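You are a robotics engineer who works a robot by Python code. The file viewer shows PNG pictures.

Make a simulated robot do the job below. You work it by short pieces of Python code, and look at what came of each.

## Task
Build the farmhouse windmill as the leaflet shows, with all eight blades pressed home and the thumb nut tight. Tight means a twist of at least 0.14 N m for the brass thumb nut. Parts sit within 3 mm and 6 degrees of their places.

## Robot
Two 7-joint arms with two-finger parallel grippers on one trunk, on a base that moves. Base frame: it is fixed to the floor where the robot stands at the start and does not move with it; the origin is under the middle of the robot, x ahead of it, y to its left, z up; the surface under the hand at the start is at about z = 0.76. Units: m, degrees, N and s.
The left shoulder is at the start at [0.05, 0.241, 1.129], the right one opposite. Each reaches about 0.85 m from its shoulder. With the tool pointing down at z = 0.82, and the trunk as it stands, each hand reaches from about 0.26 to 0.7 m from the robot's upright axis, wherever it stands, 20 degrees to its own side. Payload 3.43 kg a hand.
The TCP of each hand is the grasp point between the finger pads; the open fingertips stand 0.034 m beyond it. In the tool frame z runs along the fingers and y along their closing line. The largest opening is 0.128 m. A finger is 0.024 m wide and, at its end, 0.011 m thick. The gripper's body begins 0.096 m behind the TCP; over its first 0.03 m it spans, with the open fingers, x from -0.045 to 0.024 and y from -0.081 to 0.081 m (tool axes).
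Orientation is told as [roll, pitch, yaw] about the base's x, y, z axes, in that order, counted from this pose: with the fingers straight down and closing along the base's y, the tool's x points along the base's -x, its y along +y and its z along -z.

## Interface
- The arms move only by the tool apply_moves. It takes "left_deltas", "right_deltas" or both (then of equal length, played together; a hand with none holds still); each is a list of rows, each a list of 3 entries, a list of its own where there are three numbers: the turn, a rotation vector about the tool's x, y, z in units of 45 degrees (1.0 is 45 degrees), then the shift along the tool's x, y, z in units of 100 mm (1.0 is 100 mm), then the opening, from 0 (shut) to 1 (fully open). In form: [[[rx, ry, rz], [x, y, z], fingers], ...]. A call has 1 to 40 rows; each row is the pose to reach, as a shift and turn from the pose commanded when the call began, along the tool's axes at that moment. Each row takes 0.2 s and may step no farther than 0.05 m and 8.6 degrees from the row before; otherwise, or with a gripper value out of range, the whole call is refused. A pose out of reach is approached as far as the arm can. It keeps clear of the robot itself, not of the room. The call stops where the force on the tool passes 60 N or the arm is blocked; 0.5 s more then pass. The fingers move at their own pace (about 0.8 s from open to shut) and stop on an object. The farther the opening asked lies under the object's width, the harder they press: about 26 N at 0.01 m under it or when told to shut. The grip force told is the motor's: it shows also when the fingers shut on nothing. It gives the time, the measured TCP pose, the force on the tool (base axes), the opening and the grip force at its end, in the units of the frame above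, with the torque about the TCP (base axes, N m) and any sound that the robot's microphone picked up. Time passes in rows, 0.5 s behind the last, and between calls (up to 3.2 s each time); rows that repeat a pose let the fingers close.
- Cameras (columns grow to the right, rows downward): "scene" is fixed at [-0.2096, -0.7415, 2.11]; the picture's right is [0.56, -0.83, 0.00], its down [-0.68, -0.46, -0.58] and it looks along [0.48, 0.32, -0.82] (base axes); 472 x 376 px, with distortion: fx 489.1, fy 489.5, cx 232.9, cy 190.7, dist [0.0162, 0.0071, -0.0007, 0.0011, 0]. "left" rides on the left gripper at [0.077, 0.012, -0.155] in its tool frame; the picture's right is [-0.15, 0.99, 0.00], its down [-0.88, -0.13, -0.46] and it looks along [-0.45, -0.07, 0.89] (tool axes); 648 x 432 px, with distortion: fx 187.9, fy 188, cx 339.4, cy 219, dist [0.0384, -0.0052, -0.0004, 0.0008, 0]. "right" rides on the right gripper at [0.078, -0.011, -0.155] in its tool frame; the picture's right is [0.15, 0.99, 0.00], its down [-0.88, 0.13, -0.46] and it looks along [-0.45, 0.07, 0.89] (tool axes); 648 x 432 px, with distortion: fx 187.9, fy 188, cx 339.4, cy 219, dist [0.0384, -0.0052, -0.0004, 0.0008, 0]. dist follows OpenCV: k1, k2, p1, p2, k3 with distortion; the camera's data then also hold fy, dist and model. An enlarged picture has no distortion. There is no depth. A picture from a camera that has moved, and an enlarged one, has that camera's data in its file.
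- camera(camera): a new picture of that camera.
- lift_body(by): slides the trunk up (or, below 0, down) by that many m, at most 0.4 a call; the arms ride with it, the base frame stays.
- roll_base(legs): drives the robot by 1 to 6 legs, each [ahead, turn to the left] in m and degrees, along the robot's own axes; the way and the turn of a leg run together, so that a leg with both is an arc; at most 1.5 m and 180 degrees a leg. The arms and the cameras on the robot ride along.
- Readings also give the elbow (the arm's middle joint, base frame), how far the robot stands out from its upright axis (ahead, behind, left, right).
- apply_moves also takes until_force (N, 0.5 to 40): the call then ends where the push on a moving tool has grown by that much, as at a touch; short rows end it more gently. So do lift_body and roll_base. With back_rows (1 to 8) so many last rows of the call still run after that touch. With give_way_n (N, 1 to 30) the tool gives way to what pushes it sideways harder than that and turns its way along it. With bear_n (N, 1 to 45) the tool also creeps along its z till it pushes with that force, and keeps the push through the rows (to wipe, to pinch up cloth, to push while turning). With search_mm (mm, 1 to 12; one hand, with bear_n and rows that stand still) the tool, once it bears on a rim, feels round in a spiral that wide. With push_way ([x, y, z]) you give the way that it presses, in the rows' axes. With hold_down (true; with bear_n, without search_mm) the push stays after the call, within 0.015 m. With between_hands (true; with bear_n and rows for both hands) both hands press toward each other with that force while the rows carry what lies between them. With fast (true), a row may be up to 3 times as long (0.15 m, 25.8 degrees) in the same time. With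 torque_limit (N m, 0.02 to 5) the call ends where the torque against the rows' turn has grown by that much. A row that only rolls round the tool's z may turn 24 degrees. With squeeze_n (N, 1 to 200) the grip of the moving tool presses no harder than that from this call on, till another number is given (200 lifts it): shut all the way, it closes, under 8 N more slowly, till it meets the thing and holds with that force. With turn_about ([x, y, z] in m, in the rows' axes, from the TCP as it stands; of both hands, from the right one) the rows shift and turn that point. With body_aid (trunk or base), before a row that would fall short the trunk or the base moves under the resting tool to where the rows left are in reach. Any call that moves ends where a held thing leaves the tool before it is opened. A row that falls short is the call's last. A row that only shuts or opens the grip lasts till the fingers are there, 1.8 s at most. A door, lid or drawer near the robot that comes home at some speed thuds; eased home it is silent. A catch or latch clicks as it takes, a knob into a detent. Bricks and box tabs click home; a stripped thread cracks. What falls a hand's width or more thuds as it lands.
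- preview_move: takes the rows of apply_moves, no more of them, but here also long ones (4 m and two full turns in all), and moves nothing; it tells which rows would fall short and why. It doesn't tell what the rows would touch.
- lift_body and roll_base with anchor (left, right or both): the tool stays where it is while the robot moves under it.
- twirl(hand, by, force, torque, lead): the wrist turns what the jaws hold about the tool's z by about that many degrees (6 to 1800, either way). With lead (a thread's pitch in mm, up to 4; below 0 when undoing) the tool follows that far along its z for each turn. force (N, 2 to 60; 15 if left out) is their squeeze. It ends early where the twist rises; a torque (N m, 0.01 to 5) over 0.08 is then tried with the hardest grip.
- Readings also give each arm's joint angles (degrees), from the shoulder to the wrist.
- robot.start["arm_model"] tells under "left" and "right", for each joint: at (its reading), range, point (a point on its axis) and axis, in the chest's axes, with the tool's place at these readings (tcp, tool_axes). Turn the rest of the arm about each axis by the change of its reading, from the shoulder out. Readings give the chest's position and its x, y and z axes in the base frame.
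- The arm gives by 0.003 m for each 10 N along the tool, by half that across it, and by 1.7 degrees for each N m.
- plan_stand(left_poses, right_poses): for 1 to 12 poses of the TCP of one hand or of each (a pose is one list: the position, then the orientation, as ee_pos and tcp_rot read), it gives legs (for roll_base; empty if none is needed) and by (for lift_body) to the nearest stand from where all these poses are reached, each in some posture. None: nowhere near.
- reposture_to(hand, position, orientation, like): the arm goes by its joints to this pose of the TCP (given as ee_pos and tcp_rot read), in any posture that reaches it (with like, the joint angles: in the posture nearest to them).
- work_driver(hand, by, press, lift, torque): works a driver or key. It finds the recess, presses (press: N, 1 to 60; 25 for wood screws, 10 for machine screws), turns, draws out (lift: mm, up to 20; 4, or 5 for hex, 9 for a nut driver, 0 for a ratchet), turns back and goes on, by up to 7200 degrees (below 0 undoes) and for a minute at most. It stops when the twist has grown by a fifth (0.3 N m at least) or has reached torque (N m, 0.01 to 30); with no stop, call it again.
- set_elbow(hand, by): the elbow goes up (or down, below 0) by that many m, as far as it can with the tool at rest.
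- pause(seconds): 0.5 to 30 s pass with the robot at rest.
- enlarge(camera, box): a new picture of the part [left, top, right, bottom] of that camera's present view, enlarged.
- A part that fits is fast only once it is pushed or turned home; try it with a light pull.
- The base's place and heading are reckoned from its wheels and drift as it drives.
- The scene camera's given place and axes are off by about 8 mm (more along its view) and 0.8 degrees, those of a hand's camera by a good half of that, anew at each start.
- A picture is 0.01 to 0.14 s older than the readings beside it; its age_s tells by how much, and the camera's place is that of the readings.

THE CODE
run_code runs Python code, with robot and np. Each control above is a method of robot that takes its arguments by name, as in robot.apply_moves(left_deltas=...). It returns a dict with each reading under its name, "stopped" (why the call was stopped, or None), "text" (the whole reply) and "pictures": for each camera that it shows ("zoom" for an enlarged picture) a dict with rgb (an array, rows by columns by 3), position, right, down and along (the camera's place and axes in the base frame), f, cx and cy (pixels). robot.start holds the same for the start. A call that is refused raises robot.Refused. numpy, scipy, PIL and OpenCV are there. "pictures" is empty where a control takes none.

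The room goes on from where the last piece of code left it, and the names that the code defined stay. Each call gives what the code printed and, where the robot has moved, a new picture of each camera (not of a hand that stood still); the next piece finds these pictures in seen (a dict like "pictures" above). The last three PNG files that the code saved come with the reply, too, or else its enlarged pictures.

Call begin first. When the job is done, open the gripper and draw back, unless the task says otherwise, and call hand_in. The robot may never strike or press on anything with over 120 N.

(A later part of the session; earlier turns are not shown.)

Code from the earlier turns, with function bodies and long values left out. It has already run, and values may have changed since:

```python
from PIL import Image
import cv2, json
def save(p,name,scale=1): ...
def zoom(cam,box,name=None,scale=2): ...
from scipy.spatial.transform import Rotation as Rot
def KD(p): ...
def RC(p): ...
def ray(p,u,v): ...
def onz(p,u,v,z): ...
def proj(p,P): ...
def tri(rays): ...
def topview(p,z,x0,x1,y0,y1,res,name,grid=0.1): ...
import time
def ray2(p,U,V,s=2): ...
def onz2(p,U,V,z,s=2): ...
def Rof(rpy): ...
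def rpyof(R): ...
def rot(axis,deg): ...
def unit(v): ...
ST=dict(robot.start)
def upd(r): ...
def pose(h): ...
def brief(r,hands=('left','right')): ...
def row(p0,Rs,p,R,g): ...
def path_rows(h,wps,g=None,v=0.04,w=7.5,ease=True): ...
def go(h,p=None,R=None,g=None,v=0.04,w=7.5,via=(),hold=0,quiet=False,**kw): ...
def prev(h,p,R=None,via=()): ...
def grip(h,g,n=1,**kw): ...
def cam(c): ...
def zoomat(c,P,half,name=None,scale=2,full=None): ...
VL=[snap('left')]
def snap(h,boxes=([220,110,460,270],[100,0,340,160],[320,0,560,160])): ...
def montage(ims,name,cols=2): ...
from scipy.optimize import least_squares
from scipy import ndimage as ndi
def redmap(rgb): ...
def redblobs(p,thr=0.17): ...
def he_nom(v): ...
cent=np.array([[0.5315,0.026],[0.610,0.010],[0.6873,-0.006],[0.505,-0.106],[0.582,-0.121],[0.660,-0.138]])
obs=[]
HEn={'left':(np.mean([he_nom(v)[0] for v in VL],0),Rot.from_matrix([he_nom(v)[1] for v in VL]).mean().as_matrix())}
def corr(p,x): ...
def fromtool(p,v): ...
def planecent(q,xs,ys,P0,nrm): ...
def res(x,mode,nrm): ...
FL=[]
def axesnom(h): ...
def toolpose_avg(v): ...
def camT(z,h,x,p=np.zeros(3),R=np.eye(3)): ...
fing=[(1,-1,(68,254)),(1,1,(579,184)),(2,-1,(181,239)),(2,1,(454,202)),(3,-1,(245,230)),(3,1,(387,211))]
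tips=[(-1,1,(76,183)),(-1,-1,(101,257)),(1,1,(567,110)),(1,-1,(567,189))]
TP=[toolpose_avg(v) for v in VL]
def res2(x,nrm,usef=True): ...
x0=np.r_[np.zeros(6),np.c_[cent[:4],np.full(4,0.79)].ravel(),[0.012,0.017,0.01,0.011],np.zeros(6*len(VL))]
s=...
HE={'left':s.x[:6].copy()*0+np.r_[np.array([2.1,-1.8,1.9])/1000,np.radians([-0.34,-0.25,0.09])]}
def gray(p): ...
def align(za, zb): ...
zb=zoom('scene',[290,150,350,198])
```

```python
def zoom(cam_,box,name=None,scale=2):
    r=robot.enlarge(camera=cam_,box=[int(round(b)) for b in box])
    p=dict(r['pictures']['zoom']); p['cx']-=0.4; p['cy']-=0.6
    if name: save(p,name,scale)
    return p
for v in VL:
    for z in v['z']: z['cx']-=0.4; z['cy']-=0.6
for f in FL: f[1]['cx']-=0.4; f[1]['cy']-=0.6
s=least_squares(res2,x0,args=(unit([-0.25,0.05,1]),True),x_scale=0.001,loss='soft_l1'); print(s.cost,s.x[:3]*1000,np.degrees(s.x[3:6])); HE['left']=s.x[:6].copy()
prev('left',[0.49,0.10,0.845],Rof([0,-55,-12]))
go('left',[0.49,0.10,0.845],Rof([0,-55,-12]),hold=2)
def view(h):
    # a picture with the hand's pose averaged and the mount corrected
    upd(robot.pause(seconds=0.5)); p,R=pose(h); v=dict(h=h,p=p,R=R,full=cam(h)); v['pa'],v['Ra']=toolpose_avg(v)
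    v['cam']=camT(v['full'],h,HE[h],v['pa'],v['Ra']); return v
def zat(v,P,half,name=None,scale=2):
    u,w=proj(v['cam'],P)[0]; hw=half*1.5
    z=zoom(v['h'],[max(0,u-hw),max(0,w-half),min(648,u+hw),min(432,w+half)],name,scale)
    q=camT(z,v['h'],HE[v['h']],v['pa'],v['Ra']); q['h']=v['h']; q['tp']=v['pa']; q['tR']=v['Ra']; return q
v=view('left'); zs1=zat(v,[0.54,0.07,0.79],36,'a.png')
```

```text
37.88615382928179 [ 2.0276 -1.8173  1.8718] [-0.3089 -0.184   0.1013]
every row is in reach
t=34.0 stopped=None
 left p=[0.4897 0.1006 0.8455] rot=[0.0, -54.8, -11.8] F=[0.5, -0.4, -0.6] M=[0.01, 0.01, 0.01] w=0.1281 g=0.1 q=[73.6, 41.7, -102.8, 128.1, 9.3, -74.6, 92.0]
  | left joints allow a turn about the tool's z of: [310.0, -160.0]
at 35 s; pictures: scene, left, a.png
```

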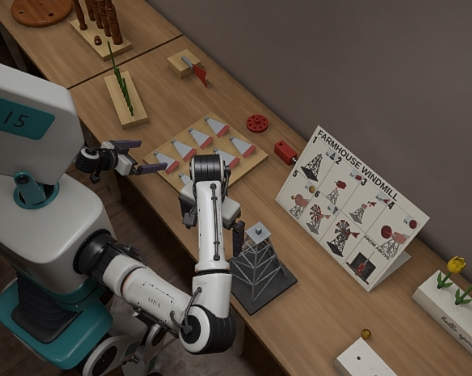

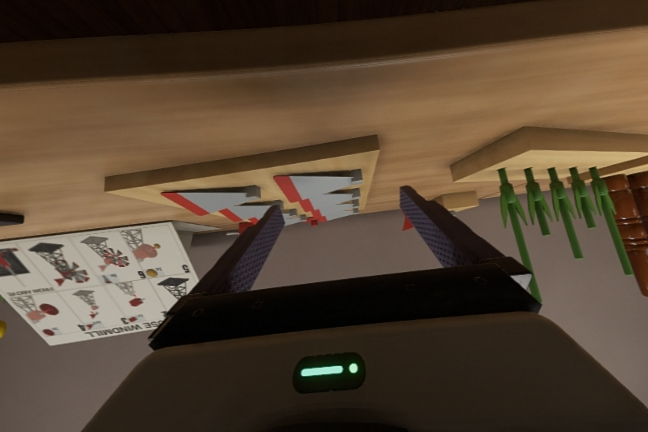

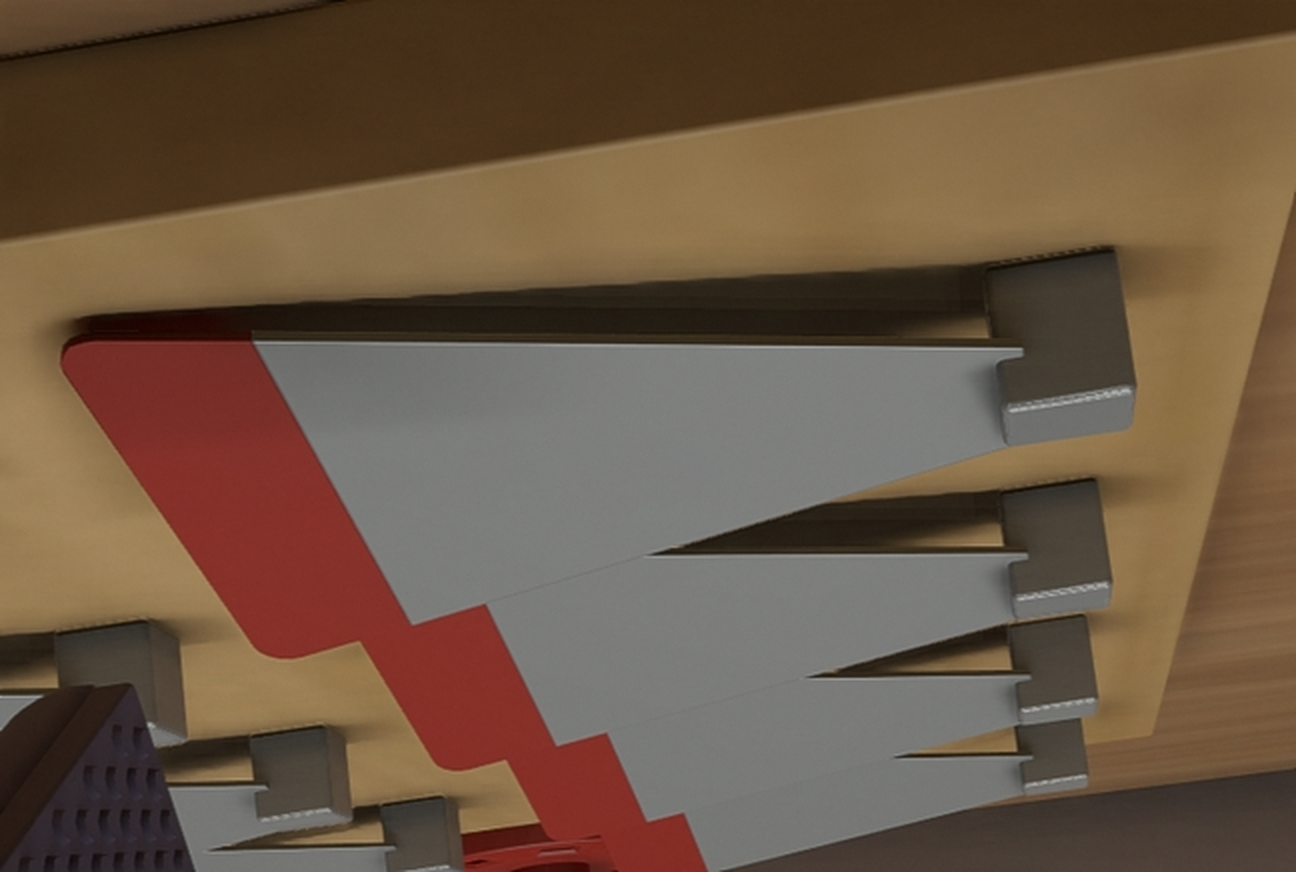

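```python
def lab(q):
    if '_lab' not in q:
        a=cv2.cvtColor(np.asarray(q['rgb']).astype(np.uint8),cv2.COLOR_RGB2LAB).astype(np.float32)
        q['_lab']=cv2.GaussianBlur(a,(0,0),0.7)
    return q['_lab']
def pj(q,P):
    Q=(np.atleast_2d(P)-q['position'])@RC(q).T
    return np.stack([q['f']*Q[:,0]/Q[:,2]+q['cx'],q['f']*Q[:,1]/Q[:,2]+q['cy']],1)
def seg(a,b,n=8,m=0.12):
    a=np.array(a,float);b=np.array(b,float); s=np.linspace(m,1-m,n)[:,None]
    return a+(b-a)*s,np.tile(unit(b-a),(n,1))
def cat(L): return np.vstack([l[0] for l in L]),np.vstack([l[1] for l in L])
def findedges(q,P,T,rad,thr=2.0):
    uv=pj(q,P); t=pj(q,P+T*1e-4)-uv; t/=np.linalg.norm(t,axis=1)[:,None]+1e-12; n=np.c_[-t[:,1],t[:,0]]
    L=lab(q); H,W=L.shape[:2]; ss=np.arange(-rad-1,rad+1.01,0.5)
    prof=0
    for a in (-2,-1,0,1,2):
        X=(uv[:,None,:]+n[:,None,:]*ss[None,:,None]+t[:,None,:]*a).astype(np.float32)
        prof=prof+cv2.remap(L,X[...,0],X[...,1],cv2.INTER_LINEAR,borderMode=cv2.BORDER_REPLICATE)/5
    g=np.linalg.norm((prof[:,2:]-prof[:,:-2])*np.array([1,1.5,1.5]),axis=2); s2=ss[1:-1]
    gw=g*np.exp(-0.5*(s2/(rad*0.8))**2)
    k=gw[:,1:-1].argmax(1)+1; i=np.arange(len(P))
    a,b,c=g[i,k-1],g[i,k],g[i,k+1]; den=a-2*b+c
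    off=s2[k]+0.5*np.clip(np.where(den<-1e-6,0.5*(a-c)/np.minimum(den,-1e-6),0),-1,1)
    e=uv+n*off[:,None]
    ok=(b>thr)&(e[:,0]>3)&(e[:,1]>3)&(e[:,0]<W-4)&(e[:,1]<H-4)&(k>1)&(k<len(s2)-2)
    if 'mask' in q:
        ii=np.clip(np.round(e).astype(int),0,[W-1,H-1]); ok&=~q['mask'][ii[:,1],ii[:,0]]
    return e,n,ok
def fingermask(q,dil=5):
    a=np.asarray(q['rgb']).astype(float); a=cv2.GaussianBlur(a,(0,0),1.5)
    V=a.sum(2); m=(V<210)&(a[...,2]>=a[...,1]-1)&(a[...,0]-a[...,1]<0.12*(V+30))
    m=ndi.binary_opening(m,iterations=5); lb,n=ndi.label(m)
    keep=np.unique(np.r_[lb[-1],lb[:,0],lb[:,-1]]); m=np.isin(lb,keep[keep>0])
    q['mask']=ndi.binary_dilation(m,iterations=dil); return q
def efit(model,x0,qs,sig=None,rads=(10,6,4,3,2.5),camx=None,verbose=True,xs=0.001):
    # model(x,q,k)->(P,T,use); sig: prior widths about x0
    x0=np.array(x0,float); x=x0.copy()
    for rad in rads:
        M=[]
        for k,q in enumerate(qs):
            P,T,use=model(x,q,k); e,n,ok=findedges(q,P,T,rad); M.append((e,n,ok&use))
        def f(x):
            out=[]
            for k,(q,(e,n,ok)) in enumerate(zip(qs,M)):
                P=model(x,q,k)[0]; out.append((((pj(q,P)-e)*n).sum(1))[ok])
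            r=np.concatenate(out); c=max(0.5,rad/5)
            r=np.sign(r)*c*np.sqrt(np.log1p((r/c)**2))/0.7
            return r if sig is None else np.r_[r,(x-x0)/sig]
        s=least_squares(f,x,x_scale=xs if sig is None else np.minimum(sig,1e-2),max_nfev=25); x=s.x
    info=[]
    for k,(q,(e,n,ok)) in enumerate(zip(qs,M)):
        P,T,use=model(x,q,k); r=((pj(q,P)-e)*n).sum(1)[ok]; info.append('%d/%d med%.2f in%d'%(ok.sum(),use.sum(),np.median(np.abs(r)) if len(r) else -1,(np.abs(r)<1).sum()))
    sd=np.sqrt(np.abs(np.diag(np.linalg.pinv(s.jac.T@s.jac))))
    if verbose: print('fit',info)
    return x,sd
def draw(q,P,use=None,col=(0,255,0),im=None,sc=2):
    if im is None: im=np.array(Image.fromarray(np.asarray(q['rgb']).astype(np.uint8)).resize((q['rgb'].shape[1]*sc,q['rgb'].shape[0]*sc),Image.LANCZOS))
    uv=(pj(q,P if use is None else P[use])+0.5)*sc-0.5
    for u,v_ in uv:
        if abs(u)<1e4 and abs(v_)<1e4: cv2.circle(im,(int(round(u*8)),int(round(v_*8))),int(6*sc),col,-1,cv2.LINE_AA,3)
    return im
def boxedges(lo,hi,camp,n=6,skip=()):
    lo=np.array(lo,float);hi=np.array(hi,float); L=[];U=[]; c=[lo,hi]
    vis=lambda ax,s:(camp[ax]>hi[ax]) if s else (camp[ax]<lo[ax])
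    for ax in range(3):
        b,d=[i for i in range(3) if i!=ax]
        for sb in (0,1):
            for sd in (0,1):
                a=np.zeros(3);a[b]=c[sb][b];a[d]=c[sd][d];a[ax]=lo[ax];e=a.copy();e[ax]=hi[ax]
                L.append(seg(a,e,n,0.2)); u=vis(b,sb) or vis(d,sd)
                if (b,sb) in skip or (d,sd) in skip: u=False
                U+=[u]*n
    P,T=cat(L); return P,T,np.array(U)
def Tm(p,rv,Rb=np.eye(3)): return np.array(p,float),Rot.from_rotvec(rv).as_matrix()@Rb
for k in (0,1,2,3,4,5,6,7):
    VL[k]['pa'],VL[k]['Ra']=toolpose_avg(VL[k])
qa=[fingermask(camT(VL[k]['z'][0],'left',HE['left'],VL[k]['pa'],VL[k]['Ra'])) for k in range(8)]
qt=qa[7]
# hand-picked points of the front-left blade: side view (2x picture) and top view 7
for nm,a,b in [('band near',(253,343),(280,493-436)),('band far',(413,626),(305,586-436)),('block top near-root',(1134,387),(436,484-436)),('block top near-out',(1003,402),(412,489-436))]:
    print(nm,tri([ray2(zs1,*a),ray(qt,*b)]))
```

```text
band near (array([0.5092, 0.0413, 0.7834]), [0.0006130037497137561, 0.0006130037497137683])
band far (array([0.5582, 0.0308, 0.7993]), [0.001033562974593377, 0.001033562974593436])
block top near-root (array([0.5455, 0.119 , 0.7937]), [0.0009536691727298981, 0.0009536691727298956])
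block top near-out (array([0.5416, 0.1064, 0.7937]), [0.0007769399486009565, 0.0007769399486009875])
at 35 s; pictures: none, as the robot has not moved
```

```python
# blade frame: origin middle of block's underside, X to the tip, Z up
BP=dict(bx=0.0065,by=0.0065,bh=0.015,h0=0.012,ph=0.31,X0=0.005,w0=0.008,X1=0.094,w1=0.029,Xb=0.080)
def blade_pts(B,camp,block=True,plate=True):
    def pp(X,s):
        w=B['w0']+(B['w1']-B['w0'])*(X-B['X0'])/(B['X1']-B['X0'])
        return np.array([X,s*w*np.cos(B['ph']),B['h0']+s*w*np.sin(B['ph'])])
    L=[seg(pp(B['X0'],1),pp(B['X1'],1),22,0.06),seg(pp(B['X0'],-1),pp(B['X1'],-1),22,0.06),seg(pp(B['X1'],1),pp(B['X1'],-1),12,0.1),seg(pp(B['Xb'],1),pp(B['Xb'],-1),12,0.08)]
    P,T=cat(L); U=np.full(len(P),plate)
    Pb,Tb,Ub=boxedges([-B['bx'],-B['by'],0],[B['bx'],B['by'],B['bh']],camp,n=4)
    hid=(Pb[:,0]>B['bx']-1e-6)&(Pb[:,2]<B['bh']-1e-6)
    if camp[0]>B['bx']: Ub&=~hid
    Ub&=~((Pb[:,2]<1e-6)&(Pb[:,0]>B['bx']-1e-6))
    return np.vstack([P,Pb]),np.vstack([T,Tb]),np.r_[U,Ub&block]
keys=list(BP)
qs=[zs1]+qa
def m1(x,q,k):
    B=dict(zip(keys,x[4:14])); R=rot([0,0,1],np.degrees(x[3])); p=x[:3]+x[14+3*k:17+3*k]
    P,T,U=blade_pts(B,R.T@(q['position']-p)); return P@R.T+p,T@R.T,U
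x0=np.r_[0.5497,0.1115,0.7787,np.radians(-101.5),[BP[k] for k in keys],np.zeros(3*len(qs))]
sig=np.r_[[0.003]*3,0.05,[0.002]*4,0.1,1e-6,[0.003]*4,np.full(3*len(qs),0.0004)]
x,sd=efit(m1,x0,qs,sig,rads=(12,8,5,4,3,2.5,2))
print(x[:3],np.degrees(x[3]),{k:round(a*1000,2) for k,a in zip(keys,x[4:14])},np.degrees(x[8])); print(x[14:].reshape(-1,3)*1000)
ims=[]
for k in (0,1,2,8):
    P,T,U=m1(x,qs[k],k); ims.append(draw(qs[k],P,U,sc=1))
montage(ims,'a.png')
```

```text
fit ['90/92 med0.24 in86', '10/92 med0.26 in10', '92/92 med0.11 in88', '60/92 med0.13 in58', '89/92 med0.13 in81', '52/92 med0.16 in52', '83/92 med0.13 in78', '60/96 med0.24 in60', '92/92 med0.12 in88']
[0.5487 0.1111 0.779 ] -101.66130489573413 {'bx': np.float64(6.65), 'by': np.float64(5.85), 'bh': np.float64(15.5), 'h0': np.float64(12.05), 'ph': np.float64(314.92), 'X0': np.float64(5.0), 'w0': np.float64(8.02), 'X1': np.float64(95.88), 'w1': np.float64(30.8), 'Xb': np.float64(77.04)} 18.043454706068733
[[ 0.2507  1.3561  0.2933]
 [-0.2117 -0.3291  0.0208]
 [ 0.0658 -0.316  -0.4585]
 [ 0.4015  0.0291 -0.0888]
 [-0.0558  0.3283  0.2282]
 [-0.3207 -0.5941 -0.1015]
 [-0.0282  0.1939 -0.1815]
 [-0.1219 -0.2394  0.2133]
 [ 0.0021 -0.4363  0.0806]]
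at 35 s; pictures: a.png
```

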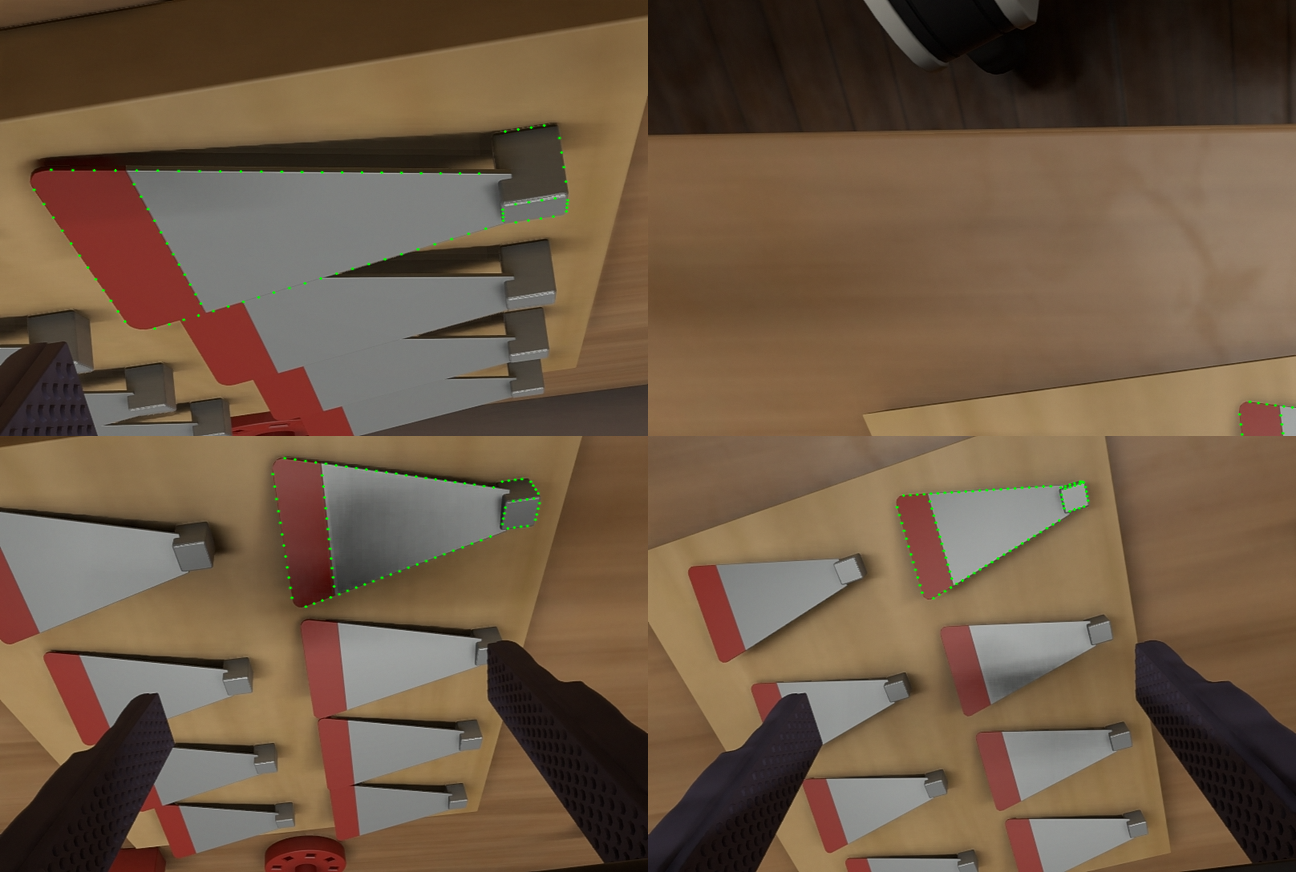

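```python
BP.update(dict(zip(keys,x[4:14])))
yaw0=x[3]; ex=rot([0,0,1],np.degrees(yaw0))[:,0]; ey=rot([0,0,1],np.degrees(yaw0))[:,1]
BL0=[x[:3]+ey*0.080*i+ex*0.135*j for j in (0,1) for i in range(4)]
# (view index, zoom picture, tool pose)
raw=[(0,zs1,zs1['tp'],zs1['tR'])]
for k in range(8):
    for z in VL[k]['z']: raw.append((k+1,z,VL[k]['pa'],VL[k]['Ra']))
qs=[fingermask(camT(z,'left',HE['left'],p,R)) for k,z,p,R in raw]
def relpts(P,T,q,h,he,p,R,dv):
    # points as they must be put for camera q to see what the changed camera sees
    q2=camT({},h,he,p+dv[:3],Rot.from_rotvec(dv[3:]).as_matrix()@R)
    A=RC(q).T@RC(q2); return (P-q2['position'])@A.T+q['position'],T@A.T
_c={}
def m2(x,q,i):
    k,z,p,R=raw[i]; B=dict(zip(keys,x[6:16])); Ps=[];Ts=[];Us=[]
    key=x[6:16].tobytes()
    if key not in _c: _c[key]=blade_pts(B,np.array([0,0,1.]))[:2]
    P,T=_c[key]
    for j in range(8):
        Rb=rot([0,0,1],np.degrees(x[19+3*j])); pb=np.r_[x[17+3*j:19+3*j],x[16]]
        if (i,j) not in _c:
            U=blade_pts(BP,Rb.T@(q['position']-pb))[2]
            if k==0 and j not in (0,): U&=False
            _c[(i,j)]=U
        Ps.append(P@Rb.T+pb);Ts.append(T@Rb.T);Us.append(_c[(i,j)])
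    P,T=relpts(np.vstack(Ps),np.vstack(Ts),q,'left',x[:6],p,R,x[41+6*k:47+6*k])
    return P,T,np.concatenate(Us)
x0=np.r_[HE['left'],[BP[k] for k in keys],0.779,np.array([[b[0],b[1],yaw0] for b in BL0]).ravel(),np.zeros(54)]
sig=np.r_[[0.002]*3,[0.005]*3,[0.002]*4,0.1,1e-6,[0.003]*4,0.003,[0.003,0.003,0.02]*8,([0.0004]*3+[0.001]*3)*9]
t0=time.time()
x2,sd=efit(m2,x0,qs,sig,rads=(8,4,2.5),verbose=False); print(time.time()-t0)
print('HE',x2[:3]*1000,np.degrees(x2[3:6]),'sd',sd[:3]*1000,np.degrees(sd[3:6]))
print({k:round(float(a)*1000,2) for k,a in zip(keys,x2[6:16])},x2[16]); print(x2[17:41].reshape(-1,3)*[1,1,57.296]); print(x2[41:].reshape(-1,6)*([1000]*3+[57.3]*3))
```

```text
112.03065395355225
HE [ 3.8309 -0.8155 -0.455 ] [-0.1608 -0.3282  0.2219] sd [0.3416 0.2837 0.7337] [0.0312 0.0277 0.0777]
{'bx': 6.81, 'by': 6.08, 'bh': 15.41, 'h0': 12.02, 'ph': 313.9, 'X0': 5.0, 'w0': 8.17, 'X1': 96.85, 'w1': 31.13, 'Xb': 77.74} 0.7783650811651833
[[   0.5485    0.112  -101.8121]
 [   0.6268    0.0957 -101.874 ]
 [   0.7051    0.0794 -101.9088]
 [   0.7832    0.0632 -101.8584]
 [   0.5211   -0.0201 -101.8411]
 [   0.5993   -0.0364 -101.8423]
 [   0.6776   -0.0527 -101.9051]
 [   0.7559   -0.0689 -101.9874]]
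[[-0.0527 -0.856  -0.5987 -0.0357  0.0342 -0.0109]
 [ 0.2584  0.6258 -0.2384 -0.0411  0.0574  0.0056]
 [-0.0353 -0.0775  0.5085  0.0387 -0.0153 -0.0129]
 [-0.1039 -0.0506 -0.3005 -0.0028  0.0242  0.0814]
 [ 0.1023 -0.0094  0.0409  0.0519 -0.0389 -0.0286]
 [-0.1706  0.1306  0.3966  0.0061 -0.0148 -0.1111]
 [-0.1016 -0.3803  0.1081 -0.0297  0.0219 -0.033 ]
 [-0.0321 -0.0025  0.0025 -0.0024 -0.0323  0.0586]
 [ 0.1978  0.5072  0.0944  0.0214 -0.0046  0.0316]]
at 35 s; pictures: none, as the robot has not moved
```

```python
HEs=x2[:6].copy(); BP.update(dict(zip(keys,x2[6:16]))); BL=x2[17:41].reshape(-1,3).copy(); ZTRAY=x2[16]
def fingercheck(he):
    q=camT(FL[0][1],'left',he)
    for s_,sx,uv in tips:
        o,d=ray(q,*uv); print(s_,sx,'at y',(o+d*(s_*0.064-o[1])/d[1])*1000,'at z',(o+d*(0.034-o[2])/d[2])*1000)
    for i,s_,uv in fing:
        o,d=ray(camT(FL[i][1],'left',he),*uv); X=o+d*(0.012-o[0])/d[0]; print(i,s_,X*1000,(X[1]*s_-FL[i][0]/2)*1000)
fingercheck(HEs)
```

```text
-1 1 at y [ 12.2591 -64.      30.9881] at z [ 11.1407 -65.2155  34.    ]
-1 -1 at y [-10.6063 -64.      31.614 ] at z [-11.7809 -64.9597  34.    ]
1 1 at y [13.1292 64.     29.9635] at z [11.6409 65.147  34.    ]
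1 -1 at y [-8.8778 64.     30.2903] at z [-10.6824  65.0523  34.    ]
1 -1 [ 12.     -53.7834 -10.6693] 15.483375803642527
1 1 [ 12.      54.7063 -11.0759] 16.406341987950288
2 -1 [ 12.     -28.8715 -10.9954] 16.02152174736328
2 1 [ 12.      29.0266 -11.3943] 16.176595699848693
3 -1 [ 12.     -15.0405 -10.9336] 15.040452553744691
3 1 [ 12.      15.0966 -11.26  ] 15.096558754064075
at 35 s; pictures: none, as the robot has not moved
```

```python
HE['left']=HEs
go('left',[0.42,0.20,1.0],Rof([0,0,0]))
go('left',[0.33,0.36,1.05],Rof([0,0,20]))
r=go('right',[0.48,-0.10,1.05],Rof([0,0,0]),via=[([0.36,-0.2,1.115],None)]); print(r['right_elbow'])
r=go('right',[0.53,-0.03,0.93],Rof([0,0,0])); print(r['right_elbow'])
```

```text
t=36.6 stopped=None
 left p=[0.4192 0.1993 0.9983] rot=[-0.3, 0.1, 0.0] F=[0.5, 0.0, 0.2] M=[0.03, 0.01, -0.01] w=0.1281 g=0.0 q=[102.5, 46.9, -83.0, 108.1, 103.5, -102.1, 63.2]
  | left joints allow a turn about the tool's z of: [230.0, -110.0]
t=38.0 stopped=None
 left p=[0.332  0.3597 1.0504] rot=[-0.1, -0.4, 19.7] F=[0.3, 1.0, 0.3] M=[0.05, 0.0, 0.01] w=0.1281 g=0.0 q=[112.1, 77.2, -79.4, 117.7, 110.6, -115.3, 65.3]
  | left joints allow a turn about the tool's z of: [230.0, -100.0]
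t=40.2 stopped=None
 right p=[ 0.4314 -0.1401  1.0771] rot=[-0.1, -0.2, -0.1] F=[0.3, 0.3, -0.5] M=[-0.01, -0.02, -0.01] w=0.1282 g=0.1 q=[-63.8, 146.9, 91.6, 94.9, 113.7, -103.5, 65.0]
  | right hand out of reach, approached as far as the arm can: row 9 (row 9: joint 1, 2 at its end (1 is at the shoulder); short by 0.03 m and 0.0 degrees)
  | right joints allow a turn about the tool's z of: [110.0, -230.0]
[0.2924, -0.3944, 1.235]
t=40.6 stopped=None
 right p=[ 0.4339 -0.14    1.0743] rot=[0.1, -0.1, -0.6] F=[-0.8, 0.5, -0.2] M=[0.01, 0.0, 0.01] w=0.1282 g=0.1 q=[-63.9, 146.9, 91.2, 94.8, 113.5, -103.2, 65.2]
  | right hand out of reach, approached as far as the arm can: row 1 (row 1: joint 1, 2 at its end (1 is at the shoulder); short by 0.033 m and 0.0 degrees)
  | right joints allow a turn about the tool's z of: [110.0, -230.0]
[0.2934, -0.3931, 1.2321]
at 41 s; pictures: scene, right, left
```

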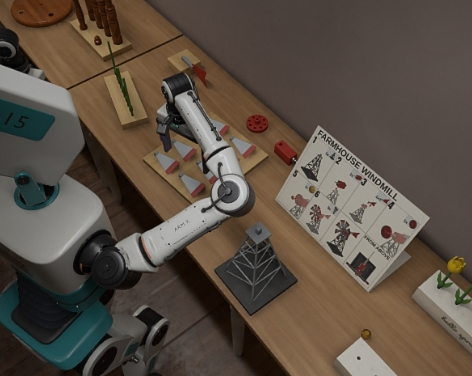

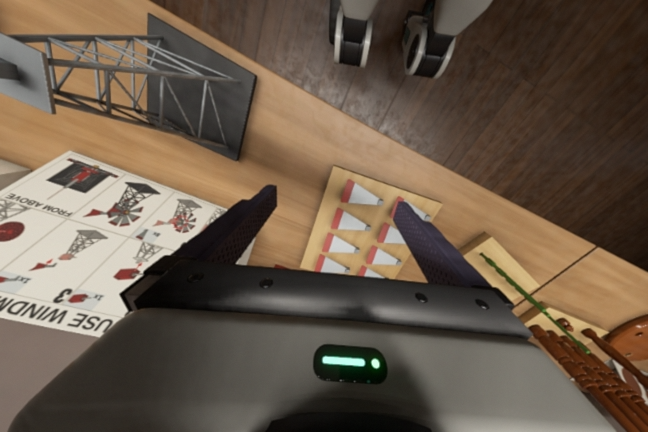

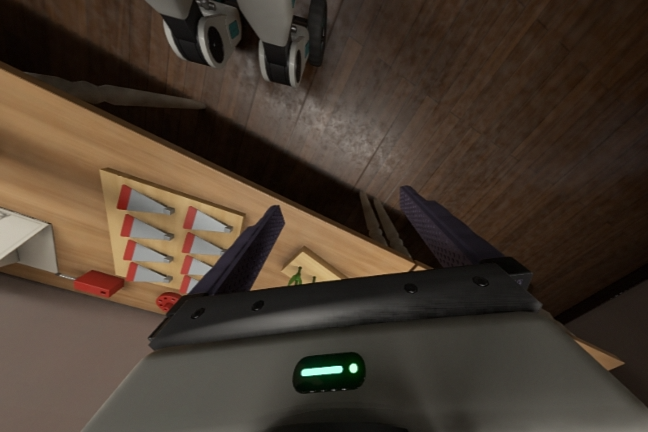

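```python
AM=robot.start['arm_model']
def fk(h,q,chest=None):
    m=AM[h]; R=np.eye(3); t=np.zeros(3); pts=[]; axs=[]
    for i in range(7):
        p=np.array(m['point'][i]); a=unit(m['axis'][i])
        pts.append(R@p+t); axs.append(R@a)
        th=np.radians(q[i]-m['at'][i]); Kx=np.array([[0,-a[2],a[1]],[a[2],0,-a[0]],[-a[1],a[0],0]])
        Ri=np.eye(3)+np.sin(th)*Kx+(1-np.cos(th))*Kx@Kx
        t=t+R@(p-Ri@p); R=R@Ri
    tcp=R@np.array(m['tcp'])+t; Rt=R@np.array(m['tool_axes']).T
    cp,cR=chest if chest is not None else chestnow()
    return cR@tcp+cp,cR@Rt,np.array(pts)@cR.T+cp,np.array(axs)@cR.T
def chestnow(): return np.array(ST['chest position']),np.array(ST['chest axes']).T
for h in ('left','right'):
    p,R,pts_,_=fk(h,ST[h+'_joint angles']); print(p,pose(h)[0],rpyof(R),ST[h+'_tcp_rot'],pts_[3],ST[h+'_elbow'])
def ik(h,p,R,q0,chest=None,wq=0.02,it=60,marg=3):
    q=np.array(q0,float); lo,hi=np.array(AM[h]['range']).T
    for i in range(it):
        pc,Rc,pts_,axs=fk(h,q,chest)
        e=np.r_[p-pc,0.25*Rot.from_matrix(R@Rc.T).as_rotvec()]
        J=np.vstack([np.cross(axs,pc-pts_).T,0.25*axs.T])
        Ji=J.T@np.linalg.inv(J@J.T+1e-4*np.eye(6))
        dq=Ji@e+(np.eye(7)-Ji@J)@np.radians(np.array(q0)-q)*(0.2 if i<it-15 else 0)
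        dq*=min(1,0.3/np.abs(dq).max()) if np.abs(dq).max()>0 else 1
        q=np.clip(q+np.degrees(dq),lo+marg,hi-marg)
    return q,np.linalg.norm(e)
q1,e=ik('right',np.array([0.45,-0.12,1.07]),Rof([0,0,0]),[100,20,-80,80,100,-100,60]); print(q1,e)
q0=np.array(ST['right_joint angles'])
for s_ in np.linspace(0,1,11):
    p,R,pts_,_=fk('right',q0+(q1-q0)*s_); print(round(s_,1),p,pts_[3],pts_[5])
```

```text
[0.3329 0.3597 1.0516] [0.3323 0.3592 1.0517] [ 0.1329 -0.1905 19.5274] [0.2, -0.3, 19.6] [0.1334 0.5387 1.1517] [0.1317, 0.5361, 1.1517]
[ 0.4347 -0.139   1.0736] [ 0.4339 -0.14    1.0743] [-0.072  -0.0089 -0.5272] [0.1, -0.1, -0.6] [ 0.2938 -0.3933  1.2335] [0.2934, -0.3931, 1.2321]
[ 106.9399   28.1478  -77.8653   90.2364  105.9112 -109.5395   66.4559] 2.8277269199197557e-16
0.0 [ 0.4347 -0.139   1.0736] [ 0.2938 -0.3933  1.2335] [ 0.4346 -0.1387  1.3096]
0.1 [ 0.4515 -0.2635  1.1153] [ 0.2245 -0.4462  1.2695] [ 0.428  -0.2396  1.3489]
0.2 [ 0.43   -0.3764  1.1394] [ 0.1514 -0.491   1.2682] [ 0.3972 -0.3523  1.3719]
0.3 [ 0.3937 -0.4569  1.1275] [ 0.0932 -0.5249  1.2323] [ 0.3563 -0.456   1.3605]
0.4 [ 0.3709 -0.4914  1.085 ] [ 0.0648 -0.5452  1.1739] [ 0.3303 -0.53    1.3142]
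0.5 [ 0.3766 -0.4761  1.0351] [ 0.0736 -0.5505  1.1111] [ 0.3386 -0.5589  1.2528]
0.6 [ 0.405  -0.4185  1.0027] [ 0.1165 -0.5402  1.0637] [ 0.3813 -0.5359  1.206 ]
0.7 [ 0.4369 -0.3343  0.9989] [ 0.181  -0.5148  1.047 ] [ 0.4375 -0.4647  1.1956]
0.8 [ 0.455  -0.2442  1.0176] [ 0.2484 -0.4761  1.068 ] [ 0.4776 -0.3584  1.2229]
0.9 [ 0.4559 -0.1679  1.0441] [ 0.2996 -0.4268  1.1232] [ 0.4814 -0.2364  1.2685]
1.0 [ 0.45 -0.12  1.07] [ 0.3201 -0.3698  1.2005] [ 0.45  -0.12   1.306]
at 41 s; pictures: none, as the robot has not moved
```

```python
from scipy.spatial import cKDTree
HD=-17.6
nT=rot([0,0,1],HD)[:,0]; tT=rot([0,0,1],HD)[:,1]; UP=np.array([0,0,1.])
def W(a,b,z): return nT*a+tT*b+UP*z
def AB(P): P=np.array(P,float); return np.stack([P@nT,P@tT,P@UP],-1)
def cloudbox(a0,a1,b0,b1,z0,z1,st=0.015):
    g=[np.linspace(l,h,max(2,int((h-l)/st)+1)) for l,h in ((a0,a1),(b0,b1),(z0,z1))]
    G=np.stack(np.meshgrid(*g,indexing='ij'),-1).reshape(-1,3)
    return G@np.array([nT,tT,UP])
TW=np.array([0.354,-0.431,1.0]); ta,tb,_=AB(TW)
OBS={}
OBS['tower']=np.vstack([cloudbox(ta-w_,ta+w_,tb-w_,tb+w_,z,z+0.001) for z,w_ in zip(np.linspace(0.77,1.0,16),np.linspace(0.075,0.027,16))]+[cloudbox(ta-.007,ta+.007,tb-.007,tb+.007,1.0,1.025),cloudbox(ta-.09,ta+.09,tb-.09,tb+.09,0.76,0.773)])
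OBS['table']=cloudbox(0.355,0.98,-1.2,1.2,0.72,0.76,0.02)
OBS['wall']=cloudbox(0.98,0.981,-1.2,1.2,0.76,1.6,0.03)
# leaflet corners from the scene and right cameras
sc0=robot.start['pictures']['scene']
for nm,uv in (('bl',(275.6,200)),('br',(369,291.5))): print(nm,AB(onz(sc0,*uv,0.76)))
lf=robot.start['pictures']['left']
v=view('left')
for nm,uv in (('tl',(319,125)),('tr',(429.5,217.5))):
    o,d=ray(sc0,*uv); print(nm,[AB(o+d*(z-o[2])/d[2]) for z in (0.95,1.0,1.05)])
print('tl by left cam',AB(tri([ray(sc0,319,125),ray(VL[1]['full'],0,0)])[0]) if 0 else '')
print('stems',AB(onz(sc0,122,108,0.79)),AB(onz(sc0,112,78,0.79)))
zoom('left',[0,150,240,310],'a.png')
zoom('scene',[60,0,210,130],'b.png')
```

```text
bl [ 0.7036 -0.1443  0.76  ]
br [ 0.7035 -0.559   0.76  ]
tl [array([ 0.9078, -0.1013,  0.95  ]), array([ 0.8697, -0.1301,  1.    ]), array([ 0.8316, -0.159 ,  1.05  ])]
tr [array([ 0.9038, -0.5427,  0.95  ]), array([ 0.8659, -0.5525,  1.    ]), array([ 0.828 , -0.5623,  1.05  ])]
tl by left cam 
stems [0.5129 0.5114 0.79  ] [0.5672 0.6766 0.79  ]
at 41 s; pictures: scene, a.png, b.png
```

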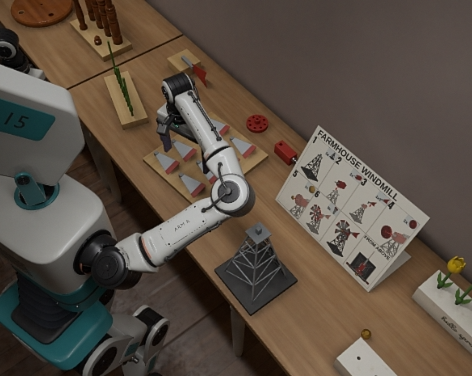

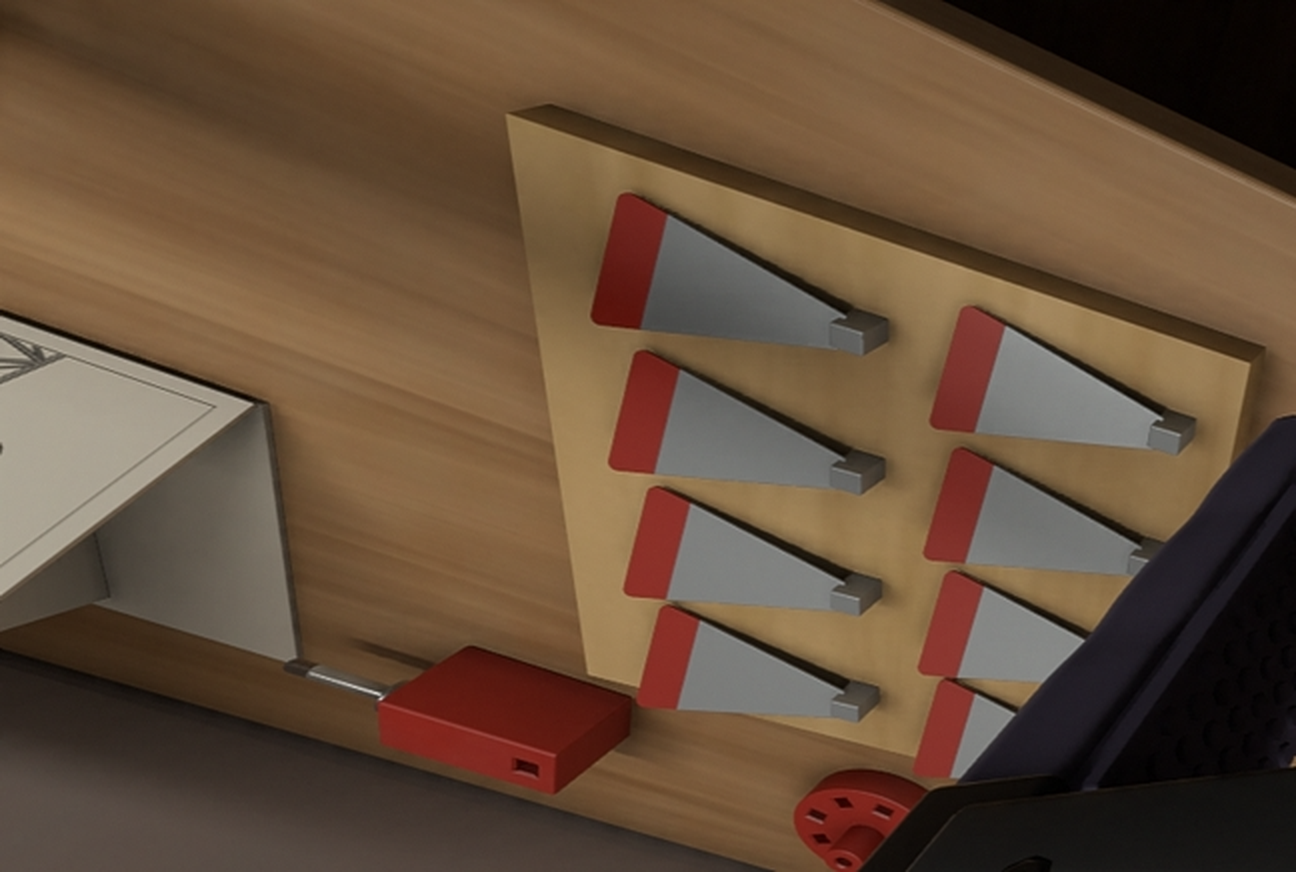

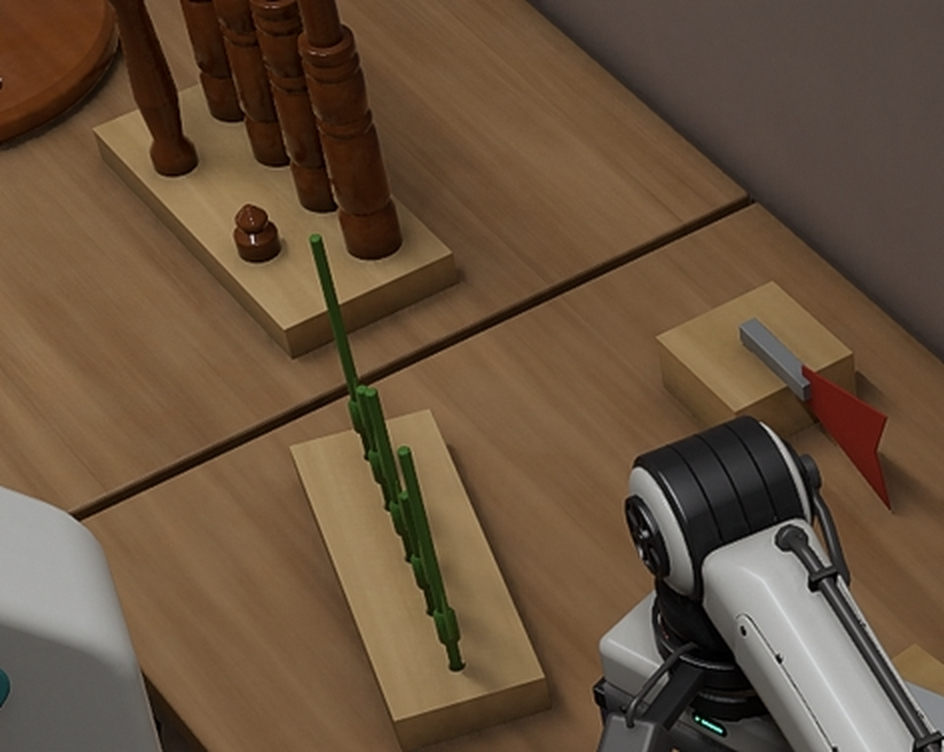

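```python
OBS['leaflet']=np.vstack([cloudbox(0.703+0.15*s_,0.704+0.15*s_,-0.562,-0.14,0.76+0.28*s_,0.761+0.28*s_) for s_ in np.linspace(0,1,22)]+[cloudbox(0.70,0.86,-0.56,-0.14,0.76,0.765)])
OBS['stems']=cloudbox(0.48,0.60,0.45,0.72,0.76,1.0,0.02)
OBS['posts']=cloudbox(0.58,0.80,0.78,1.1,0.76,1.1,0.03)
OBS['tulips']=cloudbox(0.74,0.88,-1.1,-0.62,0.76,1.02,0.02)
OBS['whitebox']=cloudbox(0.485,0.59,-1.0,-0.655,0.76,0.82,0.015)
def buildobs():
    global TREES; TREES={k:cKDTree(v) for k,v in OBS.items()}
buildobs()
def handspheres(h,w=0.128,fingers=True):
    s=1 if h=='left' else -1
    L=[([-0.01,y,-0.125],0.04) for y in (-0.05,-0.025,0,0.025,0.05)]+[([0,0,-0.17],0.045),([0.078,0.012*s,-0.165],0.03),([0.05,0.006*s,-0.18],0.03)]
    if fingers:
        for z in np.linspace(-0.09,0.024,9):
            for sy in (-1,1): L.append(([0,sy*(w/2+(0.009 if z<-0.01 else 0.004)),z],0.013))
    return np.array([l[0] for l in L]),np.array([l[1] for l in L])
def spheres(h,q,chest=None,w=0.128,fingers=True):
    p,R,pt,_=fk(h,q,chest); C=[];r=[]
    for a,b,ra in ((pt[1],pt[3],0.058),(pt[3],pt[5],0.052)):
        for s_ in np.linspace(0,1,9): C.append(a+(b-a)*s_); r.append(ra)
    C+= [pt[3],pt[5]]; r+=[0.07,0.06]
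    Hc,Hr=handspheres(h,w,fingers)
    return np.vstack([C,Hc@R.T+p]),np.r_[r,Hr]
def clear(h,q,chest=None,skip=(),**kw):
    C,r=spheres(h,q,chest,**kw); best=(9,None,None)
    for k,t in TREES.items():
        if k in skip: continue
        d=t.query(C)[0]-r; i=d.argmin()
        if d[i]<best[0]: best=(round(float(d[i]),3),k,int(i))
    return best
def jclear(h,q0,q1,chest=None,**kw):
    q0=np.array(q0,float);q1=np.array(q1,float)
    return min(clear(h,q0+(q1-q0)*s_,chest,**kw) for s_ in np.linspace(0,1,25))
print(clear('right',ST['right_joint angles']),clear('left',ST['left_joint angles']))
r=go('right',[0.15,-0.48,1.12],Rof([0,0,0]),via=[([0.33,-0.25,1.14],None)])
q1,e=ik('right',np.array([0.10,-0.55,1.12]),Rof([0,0,-40]),[100,100,-70,120,100,-100,60]); print(q1,e)
print(jclear('right',ST['right_joint angles'],q1))
```

```text
(0.148, 'tower', 18) (0.227, 'stems', 44)
t=44.4 stopped=None
 right p=[ 0.1533 -0.4783  1.1166] rot=[0.6, -0.1, 0.1] F=[0.2, -0.6, 0.4] M=[0.01, 0.02, 0.01] w=0.1282 g=0.1 q=[63.9, 129.5, -28.6, 116.6, 126.6, -115.6, 4.8]
  | right joints allow a turn about the tool's z of: [180.0, -170.0]
[  63.2015  141.9338  -40.2948  106.9541  121.6052 -112.       20.6431] 0.0005194306457347341
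(0.176, 'tower', 45)
at 44 s; pictures: scene, right
```

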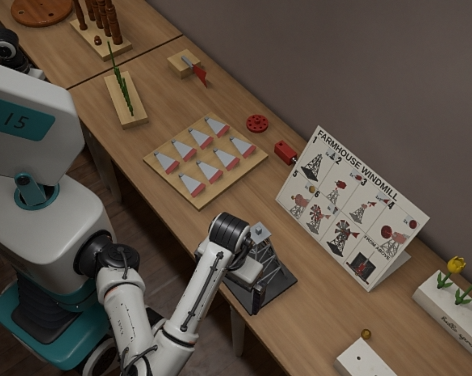

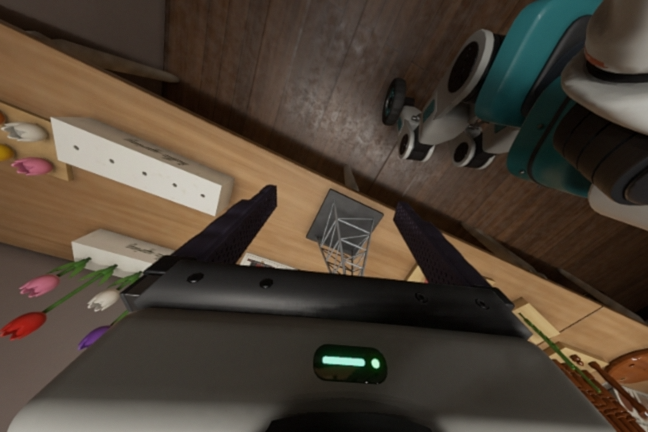

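```python
def repost(h,p,R,like,minclr=0.03,skip=(),do=True,**kw):
    q1,e=ik(h,np.array(p,float),R,like); c=jclear(h,ST[h+'_joint angles'],q1,skip=skip,**kw)
    print('repost q',np.round(q1),'err %.4f'%e,'clear',c)
    if do and e<1e-3 and c[0]>minclr:
        r=upd(robot.reposture_to(hand=h,position=[float(a) for a in p],orientation=[float(a) for a in rpyof(R)],like=[float(a) for a in q1])); brief(r,(h,)); return r
    print('NOT DONE')
r=repost('right',[0.33,-0.10,1.06],Rof([0,0,0]),[110,50,-80,115,110,-110,70],minclr=0.06)
```

```text
repost q [ 113.   32.  -78.  115.  118. -102.   88.] err 0.0000 clear (0.015, 'tower', 44)
NOT DONE
at 44 s; pictures: none, as the robot has not moved
```

```python
r=upd(robot.lift_body(by=0.09)); brief(r); print(r['trunk travel left (down, up)'])
r=repost('right',[0.30,-0.10,1.17],Rof([0,0,0]),[110,50,-80,115,110,-110,70],minclr=0.06)
```

```text
t=46.1 stopped=None
 left p=[0.3328 0.3586 1.1411] rot=[0.2, -0.2, 19.6] F=[-0.3, -0.1, -0.1] M=[0.01, 0.01, -0.01] w=0.1281 g=0.0 q=[113.4, 76.9, -81.1, 117.7, 110.6, -115.0, 65.4]
 right p=[ 0.1529 -0.4795  1.2081] rot=[0.1, 0.0, 0.0] F=[0.3, 0.7, 0.3] M=[-0.02, 0.01, -0.02] w=0.1282 g=0.1 q=[63.7, 129.8, -28.9, 117.1, 126.4, -115.1, 4.8]
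[-0.377, 0.024]
repost q [ 117.   32.  -77.  118.  123. -102.   92.] err 0.0000 clear (0.093, 'tower', 44)
t=51.4 stopped=None
 right p=[ 0.3002 -0.1002  1.1706] rot=[-0.1, -0.1, -0.1] F=[-0.8, 0.4, 0.4] M=[-0.01, 0.01, 0.0] w=0.1282 g=0.1 q=[119.2, 32.8, -79.6, 117.7, 124.3, -100.4, 90.5]
at 51 s; pictures: scene, right, left
```

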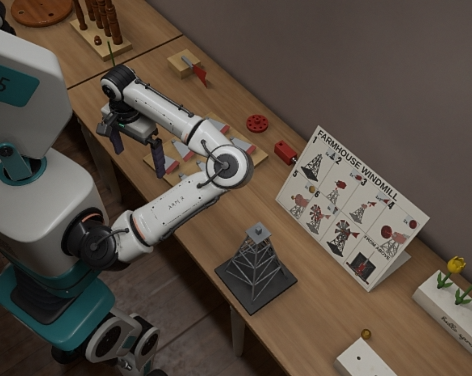

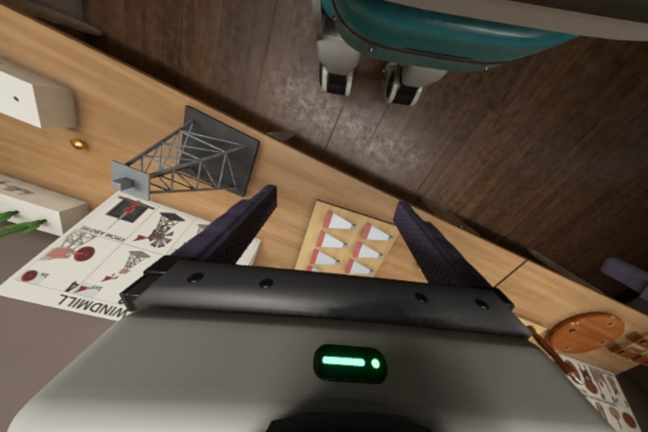

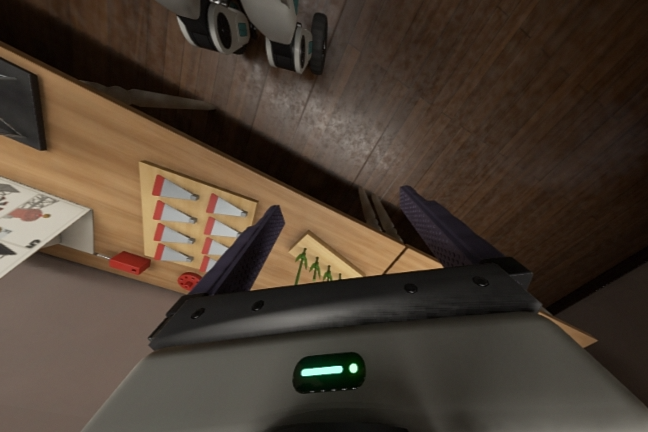

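```python
def forecast(h,wps,skip=(),q=None,start=None,chest=None,**kw):
    q=np.array(ST[h+'_joint angles'] if q is None else q,float); pa,Ra=pose(h) if start is None else start; best=(9,); emax=0
    for pb,Rb in wps:
        pb=np.array(pb,float); Rb=Ra if Rb is None else Rb; rv=Rot.from_matrix(Ra.T@Rb).as_rotvec()
        n=max(1,int(np.ceil(max(np.linalg.norm(pb-pa)/0.03,np.degrees(np.linalg.norm(rv))/8))))
        for i in range(1,n+1):
            q,e=ik(h,pa+(pb-pa)*i/n,Ra@Rot.from_rotvec(rv*i/n).as_matrix(),q,chest,it=8,marg=0.5); emax=max(emax,e)
            best=min(best,clear(h,q,chest,skip=skip,**kw))
        pa,Ra=pb,Rb
    return best,emax,q
def sgo(h,p=None,R=None,via=(),minclr=0.02,skip=(),fingers=True,**kw):
    p0,Rs=pose(h); p=p0 if p is None else p; R=Rs if R is None else R
    c,e,q=forecast(h,list(via)+[(p,R)],skip=skip,w=ST[h+'_gripper_width'],fingers=fingers)
    if c[0]<minclr: raise Exception('clearance %s ikerr %.3f'%(c,e))
    rows=path_rows(h,list(via)+[(np.array(p,float),R)],None,0.05,8.5)
    t=robot.preview_move(**{h+'_deltas':rows})['text']
    if not t.startswith('every row'): raise Exception(t)
    r=go(h,p,R,via=via,**kw)
    if not kw.get('quiet'): print('  forecast',c,'now',clear(h,ST[h+'_joint angles'],skip=skip,w=ST[h+'_gripper_width'],fingers=fingers))
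    if r['stopped'] and 'until_force' not in kw: raise Exception('stopped: '+str(r['stopped']))
    return r
VR=[]
for p,e in [([0.55,-0.02,0.93],[0,0,0]),([0.55,0.0,0.88],[0,-25,10]),([0.56,0.02,0.87],[0,-20,65]),([0.55,-0.01,0.89],[0,0,45]),([0.55,0.0,0.89],[0,0,-55]),([0.54,0.0,0.88],[0,-15,-85]),([0.52,0.0,0.87],[0,-40,0])]:
    sgo('right',p,Rof(e),hold=2,quiet=True); upd(robot.pause(seconds=0.5))
    VR.append(snap('right')); print(ST['right_ee_pos'],ST['right_joint angles'],clear('right',ST['right_joint angles']))
montage([v['z'][0] for v in VR[:4]],'a.png')
```

```text
[0.5477, -0.0205, 0.9299] [90.6, 5.7, -99.0, 60.9, 95.0, -82.5, 54.9] (0.134, 'table', 44)
[0.5515, 0.0011, 0.8801] [88.5, 11.4, -109.0, 85.4, 64.3, -61.6, 74.6] (0.086, 'table', 45)
[0.5597, 0.021, 0.869] [83.4, 11.9, -102.7, 68.7, 92.3, -54.8, -8.4] (0.074, 'table', 44)
[0.5511, -0.0107, 0.8896] [88.1, 2.2, -105.2, 56.5, 96.6, -76.0, 8.5] (0.094, 'table', 45)
[0.5494, 0.0009, 0.8904] [89.3, -0.6, -108.5, 53.9, 100.6, -74.9, 108.2] (0.094, 'table', 45)
[0.5389, 0.0007, 0.8813] [89.4, -12.0, -116.6, 44.5, 99.4, -82.7, 140.7] (0.084, 'table', 45)
[0.5195, -0.0015, 0.8681] [96.7, 2.0, -128.3, 97.8, 46.5, -63.1, 118.8] (0.078, 'table', 44)
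at 70 s; pictures: scene, right, a.png
```

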